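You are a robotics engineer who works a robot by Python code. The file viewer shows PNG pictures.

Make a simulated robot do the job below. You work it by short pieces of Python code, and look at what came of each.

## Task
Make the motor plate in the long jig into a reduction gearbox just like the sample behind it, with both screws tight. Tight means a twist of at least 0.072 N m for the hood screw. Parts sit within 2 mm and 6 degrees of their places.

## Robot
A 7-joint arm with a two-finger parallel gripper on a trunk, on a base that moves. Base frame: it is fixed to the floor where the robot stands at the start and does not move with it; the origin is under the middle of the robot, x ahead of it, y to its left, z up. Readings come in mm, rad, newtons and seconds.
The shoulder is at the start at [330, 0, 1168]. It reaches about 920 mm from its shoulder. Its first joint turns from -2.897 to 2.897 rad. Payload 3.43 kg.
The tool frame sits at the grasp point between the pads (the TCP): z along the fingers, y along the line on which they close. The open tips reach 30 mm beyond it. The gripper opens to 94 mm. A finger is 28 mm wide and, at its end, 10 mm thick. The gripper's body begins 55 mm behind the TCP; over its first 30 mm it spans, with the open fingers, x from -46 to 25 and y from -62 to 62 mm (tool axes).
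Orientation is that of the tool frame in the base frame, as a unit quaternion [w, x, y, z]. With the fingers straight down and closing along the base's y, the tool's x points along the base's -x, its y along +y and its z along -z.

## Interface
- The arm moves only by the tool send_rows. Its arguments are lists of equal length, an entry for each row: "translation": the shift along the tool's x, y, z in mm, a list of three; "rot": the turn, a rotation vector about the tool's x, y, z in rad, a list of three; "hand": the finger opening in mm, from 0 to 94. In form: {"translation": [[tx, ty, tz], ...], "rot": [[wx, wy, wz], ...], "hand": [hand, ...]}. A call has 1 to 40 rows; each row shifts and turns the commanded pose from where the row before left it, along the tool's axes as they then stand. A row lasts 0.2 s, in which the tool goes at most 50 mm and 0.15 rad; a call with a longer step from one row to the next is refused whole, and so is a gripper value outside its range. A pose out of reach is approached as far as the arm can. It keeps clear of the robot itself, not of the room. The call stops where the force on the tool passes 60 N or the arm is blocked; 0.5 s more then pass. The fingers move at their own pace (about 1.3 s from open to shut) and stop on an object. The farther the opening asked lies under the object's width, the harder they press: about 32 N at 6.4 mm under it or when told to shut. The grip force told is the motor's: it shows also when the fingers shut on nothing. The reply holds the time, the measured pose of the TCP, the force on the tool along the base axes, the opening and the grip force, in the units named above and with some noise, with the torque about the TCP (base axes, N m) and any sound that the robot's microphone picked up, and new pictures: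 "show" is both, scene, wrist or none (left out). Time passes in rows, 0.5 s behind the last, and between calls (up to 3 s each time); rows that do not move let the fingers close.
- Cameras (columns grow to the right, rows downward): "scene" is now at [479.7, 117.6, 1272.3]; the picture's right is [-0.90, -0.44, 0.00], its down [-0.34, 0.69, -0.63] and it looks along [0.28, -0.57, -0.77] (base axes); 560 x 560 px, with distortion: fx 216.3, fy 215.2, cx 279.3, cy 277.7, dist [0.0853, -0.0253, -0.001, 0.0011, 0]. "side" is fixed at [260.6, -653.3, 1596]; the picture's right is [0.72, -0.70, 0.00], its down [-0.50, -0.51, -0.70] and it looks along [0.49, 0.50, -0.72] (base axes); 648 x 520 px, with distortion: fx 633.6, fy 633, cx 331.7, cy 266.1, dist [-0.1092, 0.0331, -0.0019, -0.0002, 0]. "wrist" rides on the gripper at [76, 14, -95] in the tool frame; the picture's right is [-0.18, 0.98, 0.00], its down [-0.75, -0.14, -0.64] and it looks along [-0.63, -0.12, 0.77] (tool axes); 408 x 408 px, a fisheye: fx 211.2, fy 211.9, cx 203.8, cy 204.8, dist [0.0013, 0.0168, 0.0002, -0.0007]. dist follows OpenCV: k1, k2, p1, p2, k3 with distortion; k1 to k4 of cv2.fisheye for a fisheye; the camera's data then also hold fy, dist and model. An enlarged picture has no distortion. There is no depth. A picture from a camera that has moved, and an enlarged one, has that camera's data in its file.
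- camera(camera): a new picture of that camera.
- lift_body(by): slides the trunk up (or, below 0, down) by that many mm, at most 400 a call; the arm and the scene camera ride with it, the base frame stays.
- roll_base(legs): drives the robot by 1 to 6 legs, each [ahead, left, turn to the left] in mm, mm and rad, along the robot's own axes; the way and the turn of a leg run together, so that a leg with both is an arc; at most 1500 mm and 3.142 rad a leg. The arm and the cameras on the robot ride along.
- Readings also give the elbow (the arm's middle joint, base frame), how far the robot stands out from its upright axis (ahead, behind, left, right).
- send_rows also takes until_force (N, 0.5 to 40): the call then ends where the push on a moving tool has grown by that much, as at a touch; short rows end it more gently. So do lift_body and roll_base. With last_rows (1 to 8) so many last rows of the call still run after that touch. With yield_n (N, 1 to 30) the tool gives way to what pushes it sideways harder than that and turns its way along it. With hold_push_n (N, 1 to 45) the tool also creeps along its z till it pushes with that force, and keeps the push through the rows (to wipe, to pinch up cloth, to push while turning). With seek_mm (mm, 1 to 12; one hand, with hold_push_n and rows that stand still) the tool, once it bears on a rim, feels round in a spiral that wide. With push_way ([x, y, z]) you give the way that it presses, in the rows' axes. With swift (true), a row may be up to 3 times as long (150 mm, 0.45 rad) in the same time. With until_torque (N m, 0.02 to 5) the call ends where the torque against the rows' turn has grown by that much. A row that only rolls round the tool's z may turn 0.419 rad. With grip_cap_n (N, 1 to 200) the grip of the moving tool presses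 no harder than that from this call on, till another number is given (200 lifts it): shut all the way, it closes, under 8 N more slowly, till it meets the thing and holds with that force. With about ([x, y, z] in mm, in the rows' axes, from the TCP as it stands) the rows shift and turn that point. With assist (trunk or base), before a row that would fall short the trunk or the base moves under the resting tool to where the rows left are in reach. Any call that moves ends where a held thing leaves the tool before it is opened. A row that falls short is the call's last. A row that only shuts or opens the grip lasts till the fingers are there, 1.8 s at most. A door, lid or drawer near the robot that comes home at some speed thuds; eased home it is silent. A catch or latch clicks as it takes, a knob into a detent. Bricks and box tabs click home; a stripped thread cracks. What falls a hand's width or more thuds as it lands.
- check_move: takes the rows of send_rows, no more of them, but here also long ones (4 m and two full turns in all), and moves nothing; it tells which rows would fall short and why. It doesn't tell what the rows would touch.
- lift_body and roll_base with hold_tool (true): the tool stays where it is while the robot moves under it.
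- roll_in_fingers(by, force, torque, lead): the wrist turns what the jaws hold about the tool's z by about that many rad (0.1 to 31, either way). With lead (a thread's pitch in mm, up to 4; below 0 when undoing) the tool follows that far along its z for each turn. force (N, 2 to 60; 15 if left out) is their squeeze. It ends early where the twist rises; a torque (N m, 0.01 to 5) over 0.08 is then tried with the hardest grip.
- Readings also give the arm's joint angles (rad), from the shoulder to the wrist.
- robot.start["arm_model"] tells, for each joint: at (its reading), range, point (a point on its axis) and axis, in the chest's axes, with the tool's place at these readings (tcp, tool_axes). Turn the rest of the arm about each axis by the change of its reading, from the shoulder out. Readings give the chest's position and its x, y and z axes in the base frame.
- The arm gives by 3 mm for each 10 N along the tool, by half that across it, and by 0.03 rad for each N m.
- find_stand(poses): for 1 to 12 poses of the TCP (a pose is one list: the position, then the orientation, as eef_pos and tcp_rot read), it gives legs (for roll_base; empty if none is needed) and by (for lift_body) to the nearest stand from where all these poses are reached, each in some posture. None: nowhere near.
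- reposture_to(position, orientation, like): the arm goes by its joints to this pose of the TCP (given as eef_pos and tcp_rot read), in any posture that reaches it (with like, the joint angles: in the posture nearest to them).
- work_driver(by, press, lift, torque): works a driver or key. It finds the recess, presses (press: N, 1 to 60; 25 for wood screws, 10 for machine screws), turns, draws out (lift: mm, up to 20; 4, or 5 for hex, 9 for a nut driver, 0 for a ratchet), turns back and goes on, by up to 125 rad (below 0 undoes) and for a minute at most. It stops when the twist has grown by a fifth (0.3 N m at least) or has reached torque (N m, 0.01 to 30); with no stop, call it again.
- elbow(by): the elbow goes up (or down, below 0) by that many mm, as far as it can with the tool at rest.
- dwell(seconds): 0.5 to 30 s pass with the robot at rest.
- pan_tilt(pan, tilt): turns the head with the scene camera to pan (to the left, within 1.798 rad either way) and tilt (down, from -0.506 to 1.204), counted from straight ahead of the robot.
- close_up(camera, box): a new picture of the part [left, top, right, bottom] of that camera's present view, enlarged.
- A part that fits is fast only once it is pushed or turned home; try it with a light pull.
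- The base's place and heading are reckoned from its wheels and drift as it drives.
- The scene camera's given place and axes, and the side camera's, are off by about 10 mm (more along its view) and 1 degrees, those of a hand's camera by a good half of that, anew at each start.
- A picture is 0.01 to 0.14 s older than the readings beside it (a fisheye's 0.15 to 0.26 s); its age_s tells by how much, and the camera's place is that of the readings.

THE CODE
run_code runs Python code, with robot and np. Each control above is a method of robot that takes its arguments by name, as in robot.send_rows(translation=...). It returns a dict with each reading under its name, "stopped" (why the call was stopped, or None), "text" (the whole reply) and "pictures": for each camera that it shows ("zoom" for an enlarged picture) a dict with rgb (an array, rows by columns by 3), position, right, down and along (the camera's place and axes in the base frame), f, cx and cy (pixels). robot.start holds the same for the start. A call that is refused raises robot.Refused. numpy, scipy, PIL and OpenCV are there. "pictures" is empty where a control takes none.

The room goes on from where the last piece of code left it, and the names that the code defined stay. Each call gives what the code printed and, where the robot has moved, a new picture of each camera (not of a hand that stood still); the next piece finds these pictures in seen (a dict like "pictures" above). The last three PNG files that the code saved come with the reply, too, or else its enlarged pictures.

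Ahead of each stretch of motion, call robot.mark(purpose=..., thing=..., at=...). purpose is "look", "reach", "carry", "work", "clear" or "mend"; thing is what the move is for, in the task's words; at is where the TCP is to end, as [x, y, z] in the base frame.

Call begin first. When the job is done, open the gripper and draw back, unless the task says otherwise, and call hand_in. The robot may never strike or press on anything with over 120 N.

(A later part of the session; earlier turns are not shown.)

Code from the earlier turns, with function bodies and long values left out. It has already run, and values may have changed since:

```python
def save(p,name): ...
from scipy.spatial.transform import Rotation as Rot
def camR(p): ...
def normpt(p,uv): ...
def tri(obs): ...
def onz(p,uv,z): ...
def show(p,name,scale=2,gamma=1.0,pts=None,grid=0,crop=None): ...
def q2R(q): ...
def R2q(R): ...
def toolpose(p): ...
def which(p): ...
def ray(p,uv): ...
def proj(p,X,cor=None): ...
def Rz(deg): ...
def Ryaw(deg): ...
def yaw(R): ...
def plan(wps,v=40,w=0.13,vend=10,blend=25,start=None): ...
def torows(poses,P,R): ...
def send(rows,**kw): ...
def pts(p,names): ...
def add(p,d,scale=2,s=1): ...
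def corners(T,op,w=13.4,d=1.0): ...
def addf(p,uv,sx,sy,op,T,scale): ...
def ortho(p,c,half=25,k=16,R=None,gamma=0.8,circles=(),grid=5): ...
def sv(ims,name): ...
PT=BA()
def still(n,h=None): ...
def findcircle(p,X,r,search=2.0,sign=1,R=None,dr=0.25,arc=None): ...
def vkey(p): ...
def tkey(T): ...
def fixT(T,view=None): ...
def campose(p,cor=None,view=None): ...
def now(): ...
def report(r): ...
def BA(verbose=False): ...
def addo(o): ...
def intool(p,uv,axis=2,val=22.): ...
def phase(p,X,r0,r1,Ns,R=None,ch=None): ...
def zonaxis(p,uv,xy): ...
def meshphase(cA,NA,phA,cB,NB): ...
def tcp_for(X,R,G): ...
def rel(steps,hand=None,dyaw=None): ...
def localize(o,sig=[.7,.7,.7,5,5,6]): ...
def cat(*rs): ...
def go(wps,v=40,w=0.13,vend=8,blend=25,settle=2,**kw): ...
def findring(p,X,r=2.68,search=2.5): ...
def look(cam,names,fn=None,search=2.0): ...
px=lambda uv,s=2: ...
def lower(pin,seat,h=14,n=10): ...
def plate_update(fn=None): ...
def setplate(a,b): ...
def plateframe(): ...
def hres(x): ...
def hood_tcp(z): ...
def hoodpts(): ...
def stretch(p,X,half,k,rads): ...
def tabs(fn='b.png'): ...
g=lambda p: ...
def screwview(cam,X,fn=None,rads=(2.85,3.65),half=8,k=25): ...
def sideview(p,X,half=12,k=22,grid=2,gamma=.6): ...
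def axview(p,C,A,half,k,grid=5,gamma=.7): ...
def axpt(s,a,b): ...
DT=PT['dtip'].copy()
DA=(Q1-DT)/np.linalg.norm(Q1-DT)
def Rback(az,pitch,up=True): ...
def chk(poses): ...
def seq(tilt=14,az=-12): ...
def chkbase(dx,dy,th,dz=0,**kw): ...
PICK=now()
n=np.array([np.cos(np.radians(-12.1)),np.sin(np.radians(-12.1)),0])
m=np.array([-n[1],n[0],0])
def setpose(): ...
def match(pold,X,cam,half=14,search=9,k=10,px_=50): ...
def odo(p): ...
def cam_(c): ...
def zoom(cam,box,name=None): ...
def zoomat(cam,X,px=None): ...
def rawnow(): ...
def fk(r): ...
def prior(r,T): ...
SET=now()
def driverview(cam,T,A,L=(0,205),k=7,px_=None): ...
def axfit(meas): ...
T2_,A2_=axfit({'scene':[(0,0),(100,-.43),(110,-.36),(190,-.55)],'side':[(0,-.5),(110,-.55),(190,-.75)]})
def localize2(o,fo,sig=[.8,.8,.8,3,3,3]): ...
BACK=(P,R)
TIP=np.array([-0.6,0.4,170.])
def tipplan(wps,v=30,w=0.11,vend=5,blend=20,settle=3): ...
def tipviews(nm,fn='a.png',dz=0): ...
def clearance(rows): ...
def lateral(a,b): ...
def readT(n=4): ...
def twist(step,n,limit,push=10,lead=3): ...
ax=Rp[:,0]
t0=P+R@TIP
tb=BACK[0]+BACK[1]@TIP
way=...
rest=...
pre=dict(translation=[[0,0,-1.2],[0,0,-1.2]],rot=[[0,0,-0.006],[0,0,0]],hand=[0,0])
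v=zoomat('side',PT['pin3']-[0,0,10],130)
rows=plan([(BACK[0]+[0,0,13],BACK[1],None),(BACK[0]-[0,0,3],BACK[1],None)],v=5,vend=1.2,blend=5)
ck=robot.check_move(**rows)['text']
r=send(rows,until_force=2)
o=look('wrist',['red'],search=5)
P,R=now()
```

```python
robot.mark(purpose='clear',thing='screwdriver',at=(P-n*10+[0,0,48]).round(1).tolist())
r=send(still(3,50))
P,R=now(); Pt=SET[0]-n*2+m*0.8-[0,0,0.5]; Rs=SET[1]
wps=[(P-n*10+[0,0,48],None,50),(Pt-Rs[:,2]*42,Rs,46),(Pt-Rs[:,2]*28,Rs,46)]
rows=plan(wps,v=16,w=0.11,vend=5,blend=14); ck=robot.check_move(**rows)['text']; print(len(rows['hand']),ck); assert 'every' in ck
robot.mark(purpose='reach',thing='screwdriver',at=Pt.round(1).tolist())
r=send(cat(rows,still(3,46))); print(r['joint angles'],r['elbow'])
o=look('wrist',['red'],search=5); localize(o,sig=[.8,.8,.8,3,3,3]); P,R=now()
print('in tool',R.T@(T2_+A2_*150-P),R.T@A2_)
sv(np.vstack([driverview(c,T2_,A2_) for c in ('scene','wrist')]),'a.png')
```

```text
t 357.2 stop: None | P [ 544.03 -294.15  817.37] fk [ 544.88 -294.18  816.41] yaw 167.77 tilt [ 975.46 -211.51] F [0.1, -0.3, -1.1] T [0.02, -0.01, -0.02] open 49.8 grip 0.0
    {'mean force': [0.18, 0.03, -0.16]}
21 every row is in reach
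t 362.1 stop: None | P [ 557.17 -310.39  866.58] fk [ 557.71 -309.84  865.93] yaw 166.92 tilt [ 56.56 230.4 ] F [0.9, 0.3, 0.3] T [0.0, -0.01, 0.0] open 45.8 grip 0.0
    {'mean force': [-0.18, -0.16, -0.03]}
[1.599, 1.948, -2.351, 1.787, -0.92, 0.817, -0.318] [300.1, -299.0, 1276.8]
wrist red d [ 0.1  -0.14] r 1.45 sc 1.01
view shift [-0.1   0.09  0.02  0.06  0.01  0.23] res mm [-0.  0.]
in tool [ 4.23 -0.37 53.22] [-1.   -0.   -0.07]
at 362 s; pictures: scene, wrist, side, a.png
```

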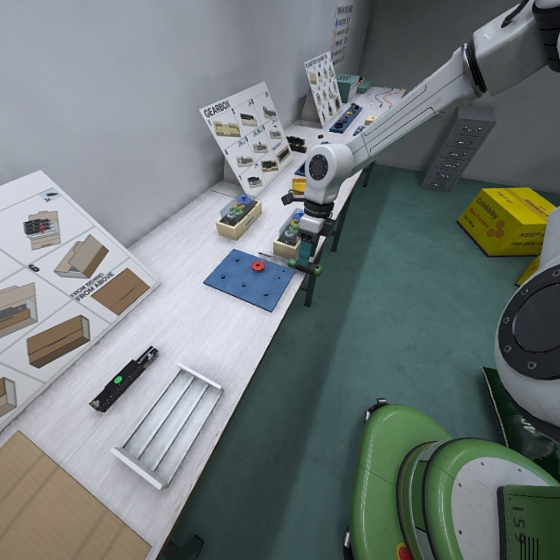

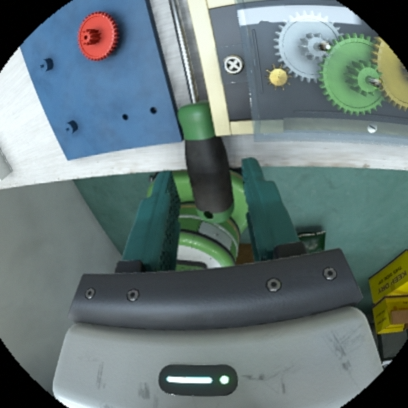

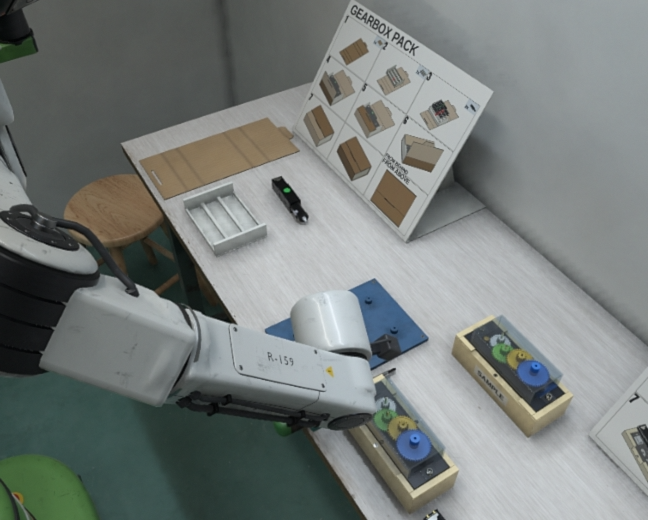

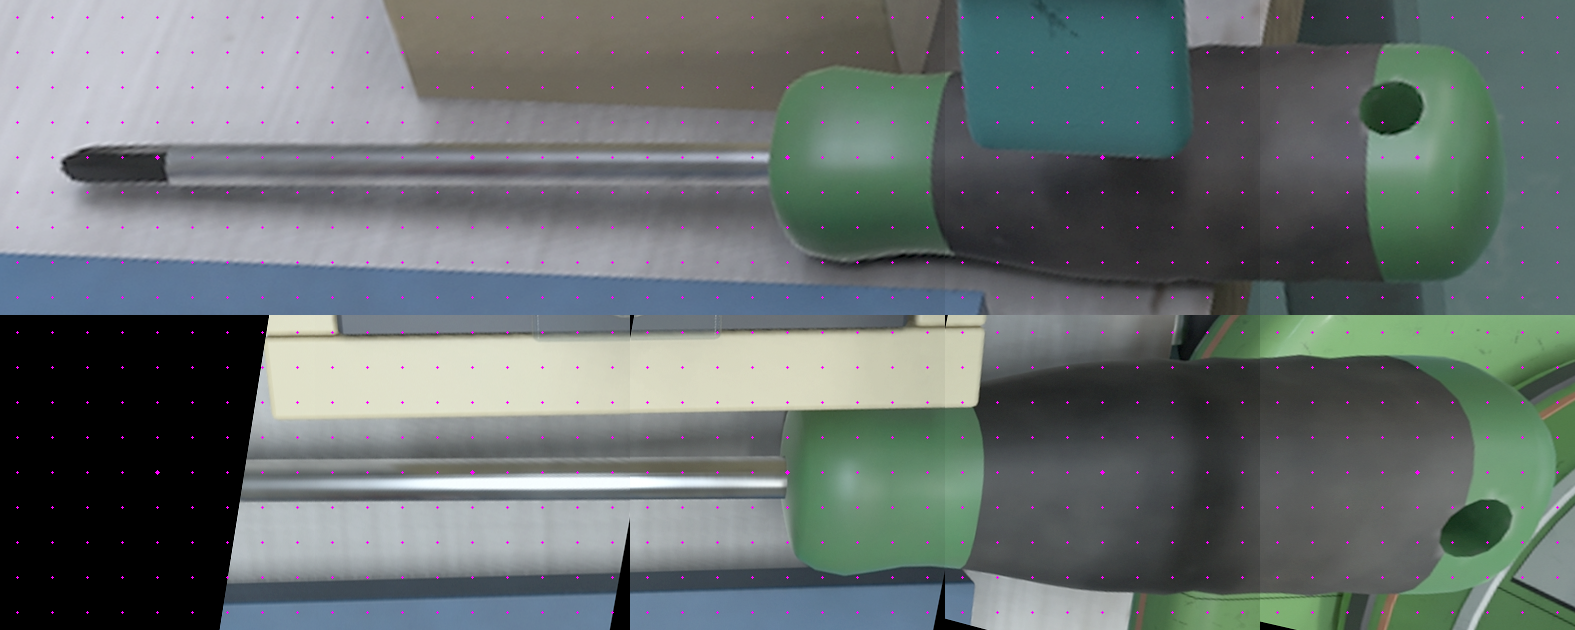

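```python
r=send(dict(translation=[[0.5,-0.9,4.7]]+[[0,0,5]]*4+[[0,0,2]]*2,rot=[[0,0,0]]*7,hand=[43]*7),until_force=4)
assert r['stopped'] is None
r=send(still(3,0),grip_cap_n=25); assert 31<r['opening']<35
P,R=now(); G2=(P,R)
Ph=PICK[0]+[-5,1.5,-0.8]+DA*1.5; Rh=PICK[1]
wps=[(P+m*5+[0,0,110],R,None),(np.array([880,-285,955.]),Rz(20)@Rh,None),(Ph-Rh[:,2]*85,Rh,None),(Ph+[0,0,10],Rh,None)]
rows=plan(wps,v=34,w=0.12,vend=6,blend=20); ck=robot.check_move(**plan(wps+[(Ph-[0,0,4],Rh,None)],v=34,w=0.12,vend=6,blend=20))['text']; print(len(rows['hand']),ck); assert 'every' in ck
robot.mark(purpose='carry',thing='screwdriver',at=Ph.round(1).tolist())
r=send(cat(rows,still(3))); print(r['joint angles'],r['elbow'],r['chest position'])
P,R=now(); print(P-Ph,Rot.from_matrix(R@Rh.T).as_rotvec()*1000)
v=zoomat('side',DT+DA*110,130); show(v,'a.png',1.3,0.8,pts=proj(v,np.array([DT,DT+DA*100,DT+DA*205])))
```

```text
t 363.9 stop: None | P [ 559.94 -302.04  839.1 ] fk [ 560.76 -301.54  838.45] yaw 167.04 tilt [ 58.21 230.13] F [0.1, 0.0, -0.4] T [-0.02, 0.03, 0.02] open 42.6 grip 0.1
t 365.3 stop: None | P [ 560.2  -302.11  839.63] fk [ 561.26 -301.34  839.13] yaw 167.06 tilt [ 58.27 231.81] F [-0.1, -0.1, 1.3] T [0.06, -0.02, 0.02] open 33.4 grip 25.5
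    {'mean force': [-0.11, 0.28, 0.48]}
24 every row is in reach
t 370.8 stop: None | P [1008.81 -295.25  849.49] fk [1009.28 -295.01  848.39] yaw 67.89 tilt [219.81 -88.99] F [0.6, -0.2, -0.6] T [0.02, -0.01, 0.01] open 33.4 grip 25.1
    {'mean force': [-0.17, 0.02, -1.04]}
[0.469, 1.464, -2.168, 0.243, -0.984, 1.091, 1.478] [659.0, -154.1, 1106.8] [353.6, 50.8, 1165.3]
[-0.27 -2.25  8.89] [ 1.14  3.1  -2.88]
at 371 s; pictures: scene, wrist, side, a.png
```

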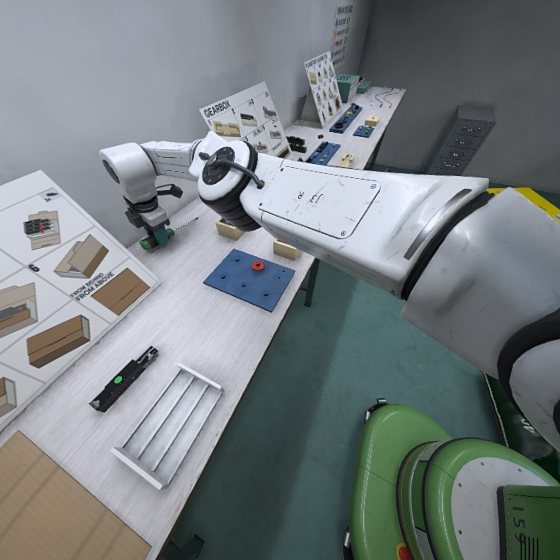

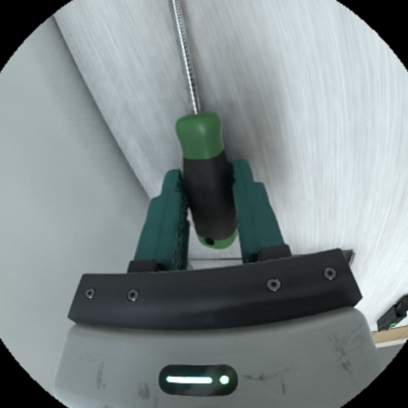

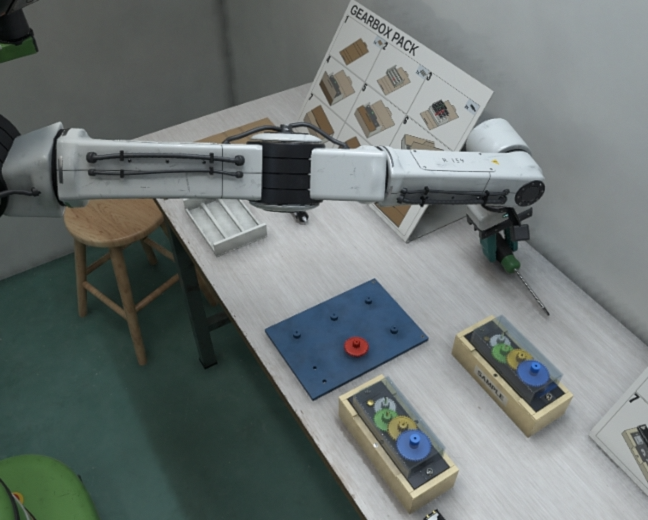

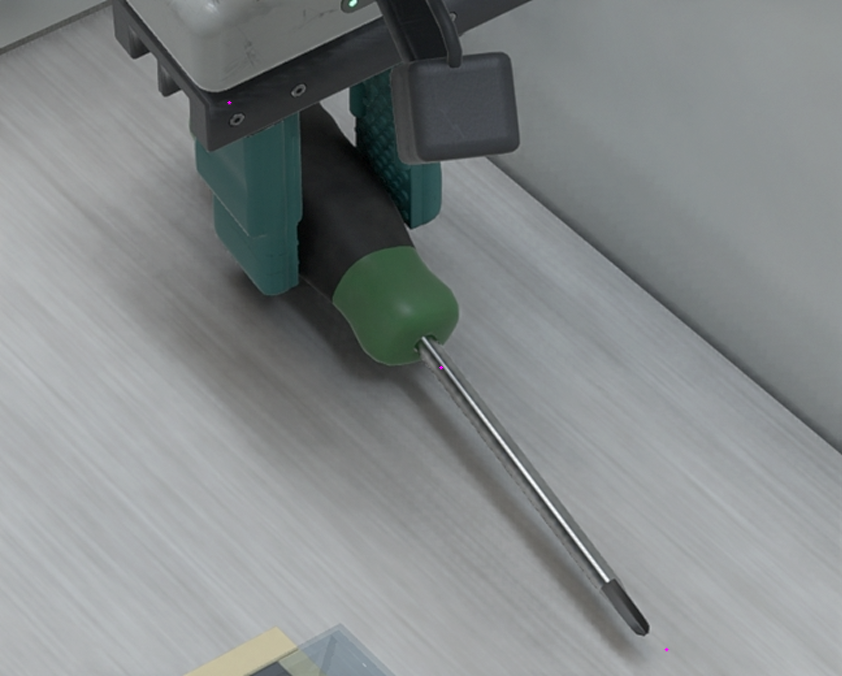

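```python
rows=rel([[-1.5,0.7,-2.5],[-1.5,0.7,-2.5]]+[[0,0,-1]]*8); print(robot.check_move(**rows)['text'])
r=send(rows,until_force=2)
assert r['stopped'] is not None and 'force' in r['stopped']
P,R=now(); print(P-Ph); assert abs((P-Ph)[2])<3
End=np.array([760,-200,1050.])
robot.mark(purpose='clear',thing='screwdriver',at=End.tolist())
r=send(still(3,44))
P,R=now()
wps=[(P-R[:,2]*75,None,44),(End,Ryaw(70),94)]
rows=plan(wps,v=36,vend=8,blend=30); ck=robot.check_move(**rows)['text']; print(ck); assert 'every' in ck
r=send(cat(rows,still(3,94)))
v=zoomat('side',DT+DA*110,130); show(v,'a.png',1.3,0.8,pts=proj(v,np.array([DT,DT+DA*100,PT['dhole']])))
```

```text
every row is in reach
t 373.1 stop: stopped in row 9: the force on the tool changed by as much as was asked; the commanded pose now lies on the row's line, as far along as the tool got | P [1006.03 -295.16  840.4 ] fk [1006.83 -294.81  838.32] yaw 67.87 tilt [219.65 -86.91] F [0.2, -0.8, -1.9] T [0.01, -0.01, 0.0] open 33.4 grip 25.3
    {'stopped in row 9': "the force on the tool changed by as much as was asked; the commanded pose now lies on the row's line, as far along as the tool got"}
[-3.04 -2.16 -0.2 ]
t 374.3 stop: None | P [1006.13 -295.27  839.93] fk [1006.72 -294.96  838.01] yaw 67.86 tilt [219.47 -86.85] F [0.2, -0.1, 0.2] T [0.0, 0.0, 0.01] open 44.2 grip 0.1
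    {'mean force': [0.13, 0.08, -0.16]}
every row is in reach
t 377.8 stop: None | P [ 758.83 -198.74 1049.13] fk [ 759.9  -198.69 1048.78] yaw 69.83 tilt [ 6.79 -6.55] F [-0.6, -0.6, -0.7] T [-0.02, -0.02, 0.01] open 94.0 grip 0.1
    {'mean force': [-0.1, 0.1, 0.22]}
at 378 s; pictures: scene, wrist, side, a.png
```

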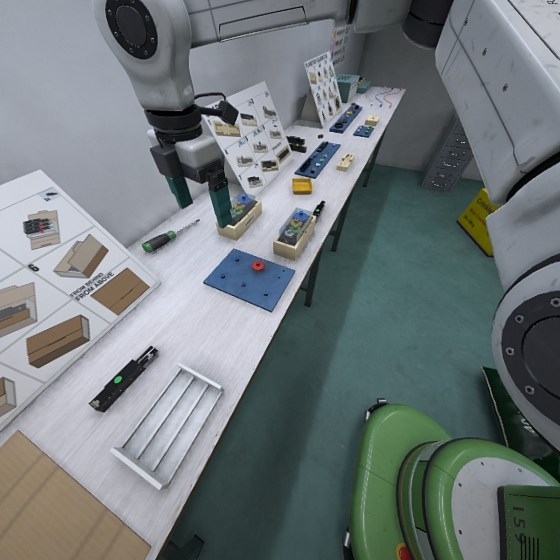

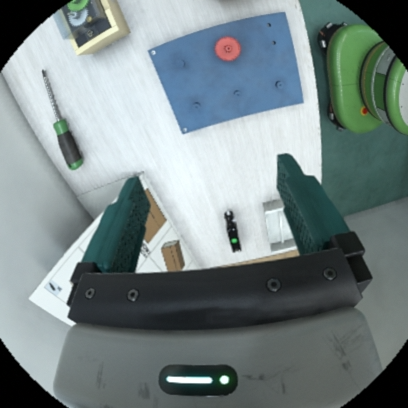

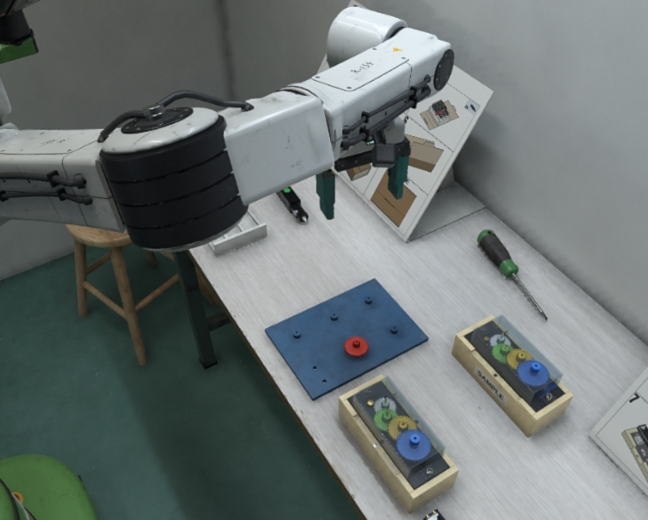

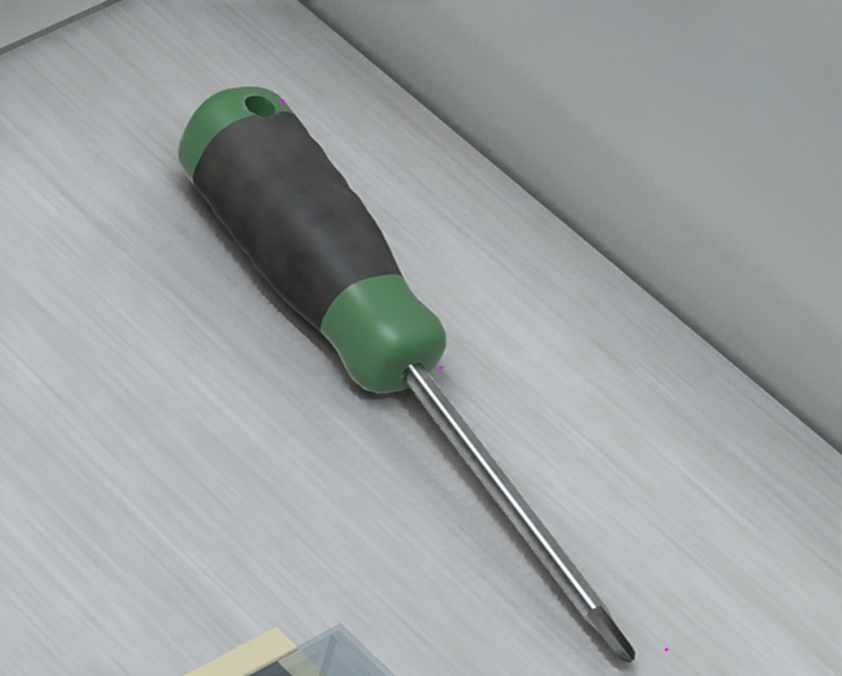

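```python
from PIL import Image
r = robot.camera(camera="side")
Image.fromarray(r["pictures"]["side"]["rgb"]).save("/tmp/final_side.png")
print(r["text"][:800])
try:
    z = zoomat('side', PT['pin3'], 130)
    print(type(z))
    if isinstance(z, dict) and 'rgb' in z:
        Image.fromarray(z['rgb']).save("/tmp/final_zoom.png")
except Exception as e:
    print("err", e)
```

```text
taken
<class 'dict'>
at 378 s; pictures: final_side.png, final_zoom.png
```

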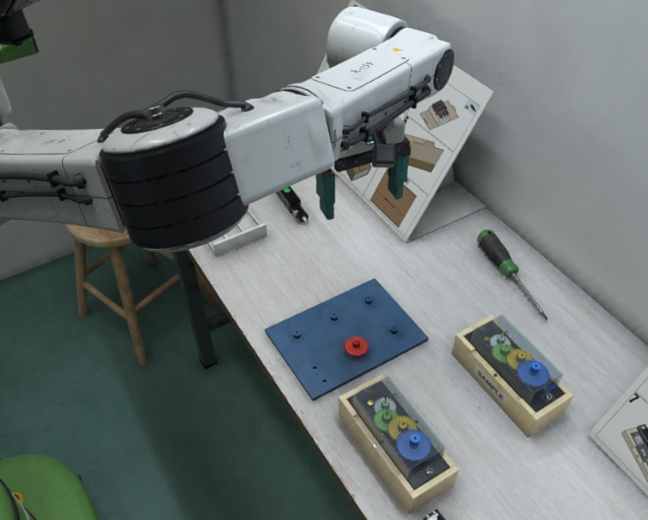

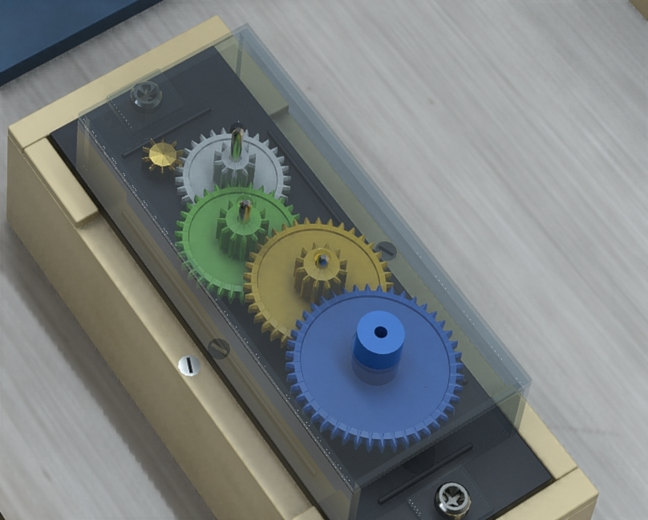

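Request:
hand_in()

```text
Handed in.
```

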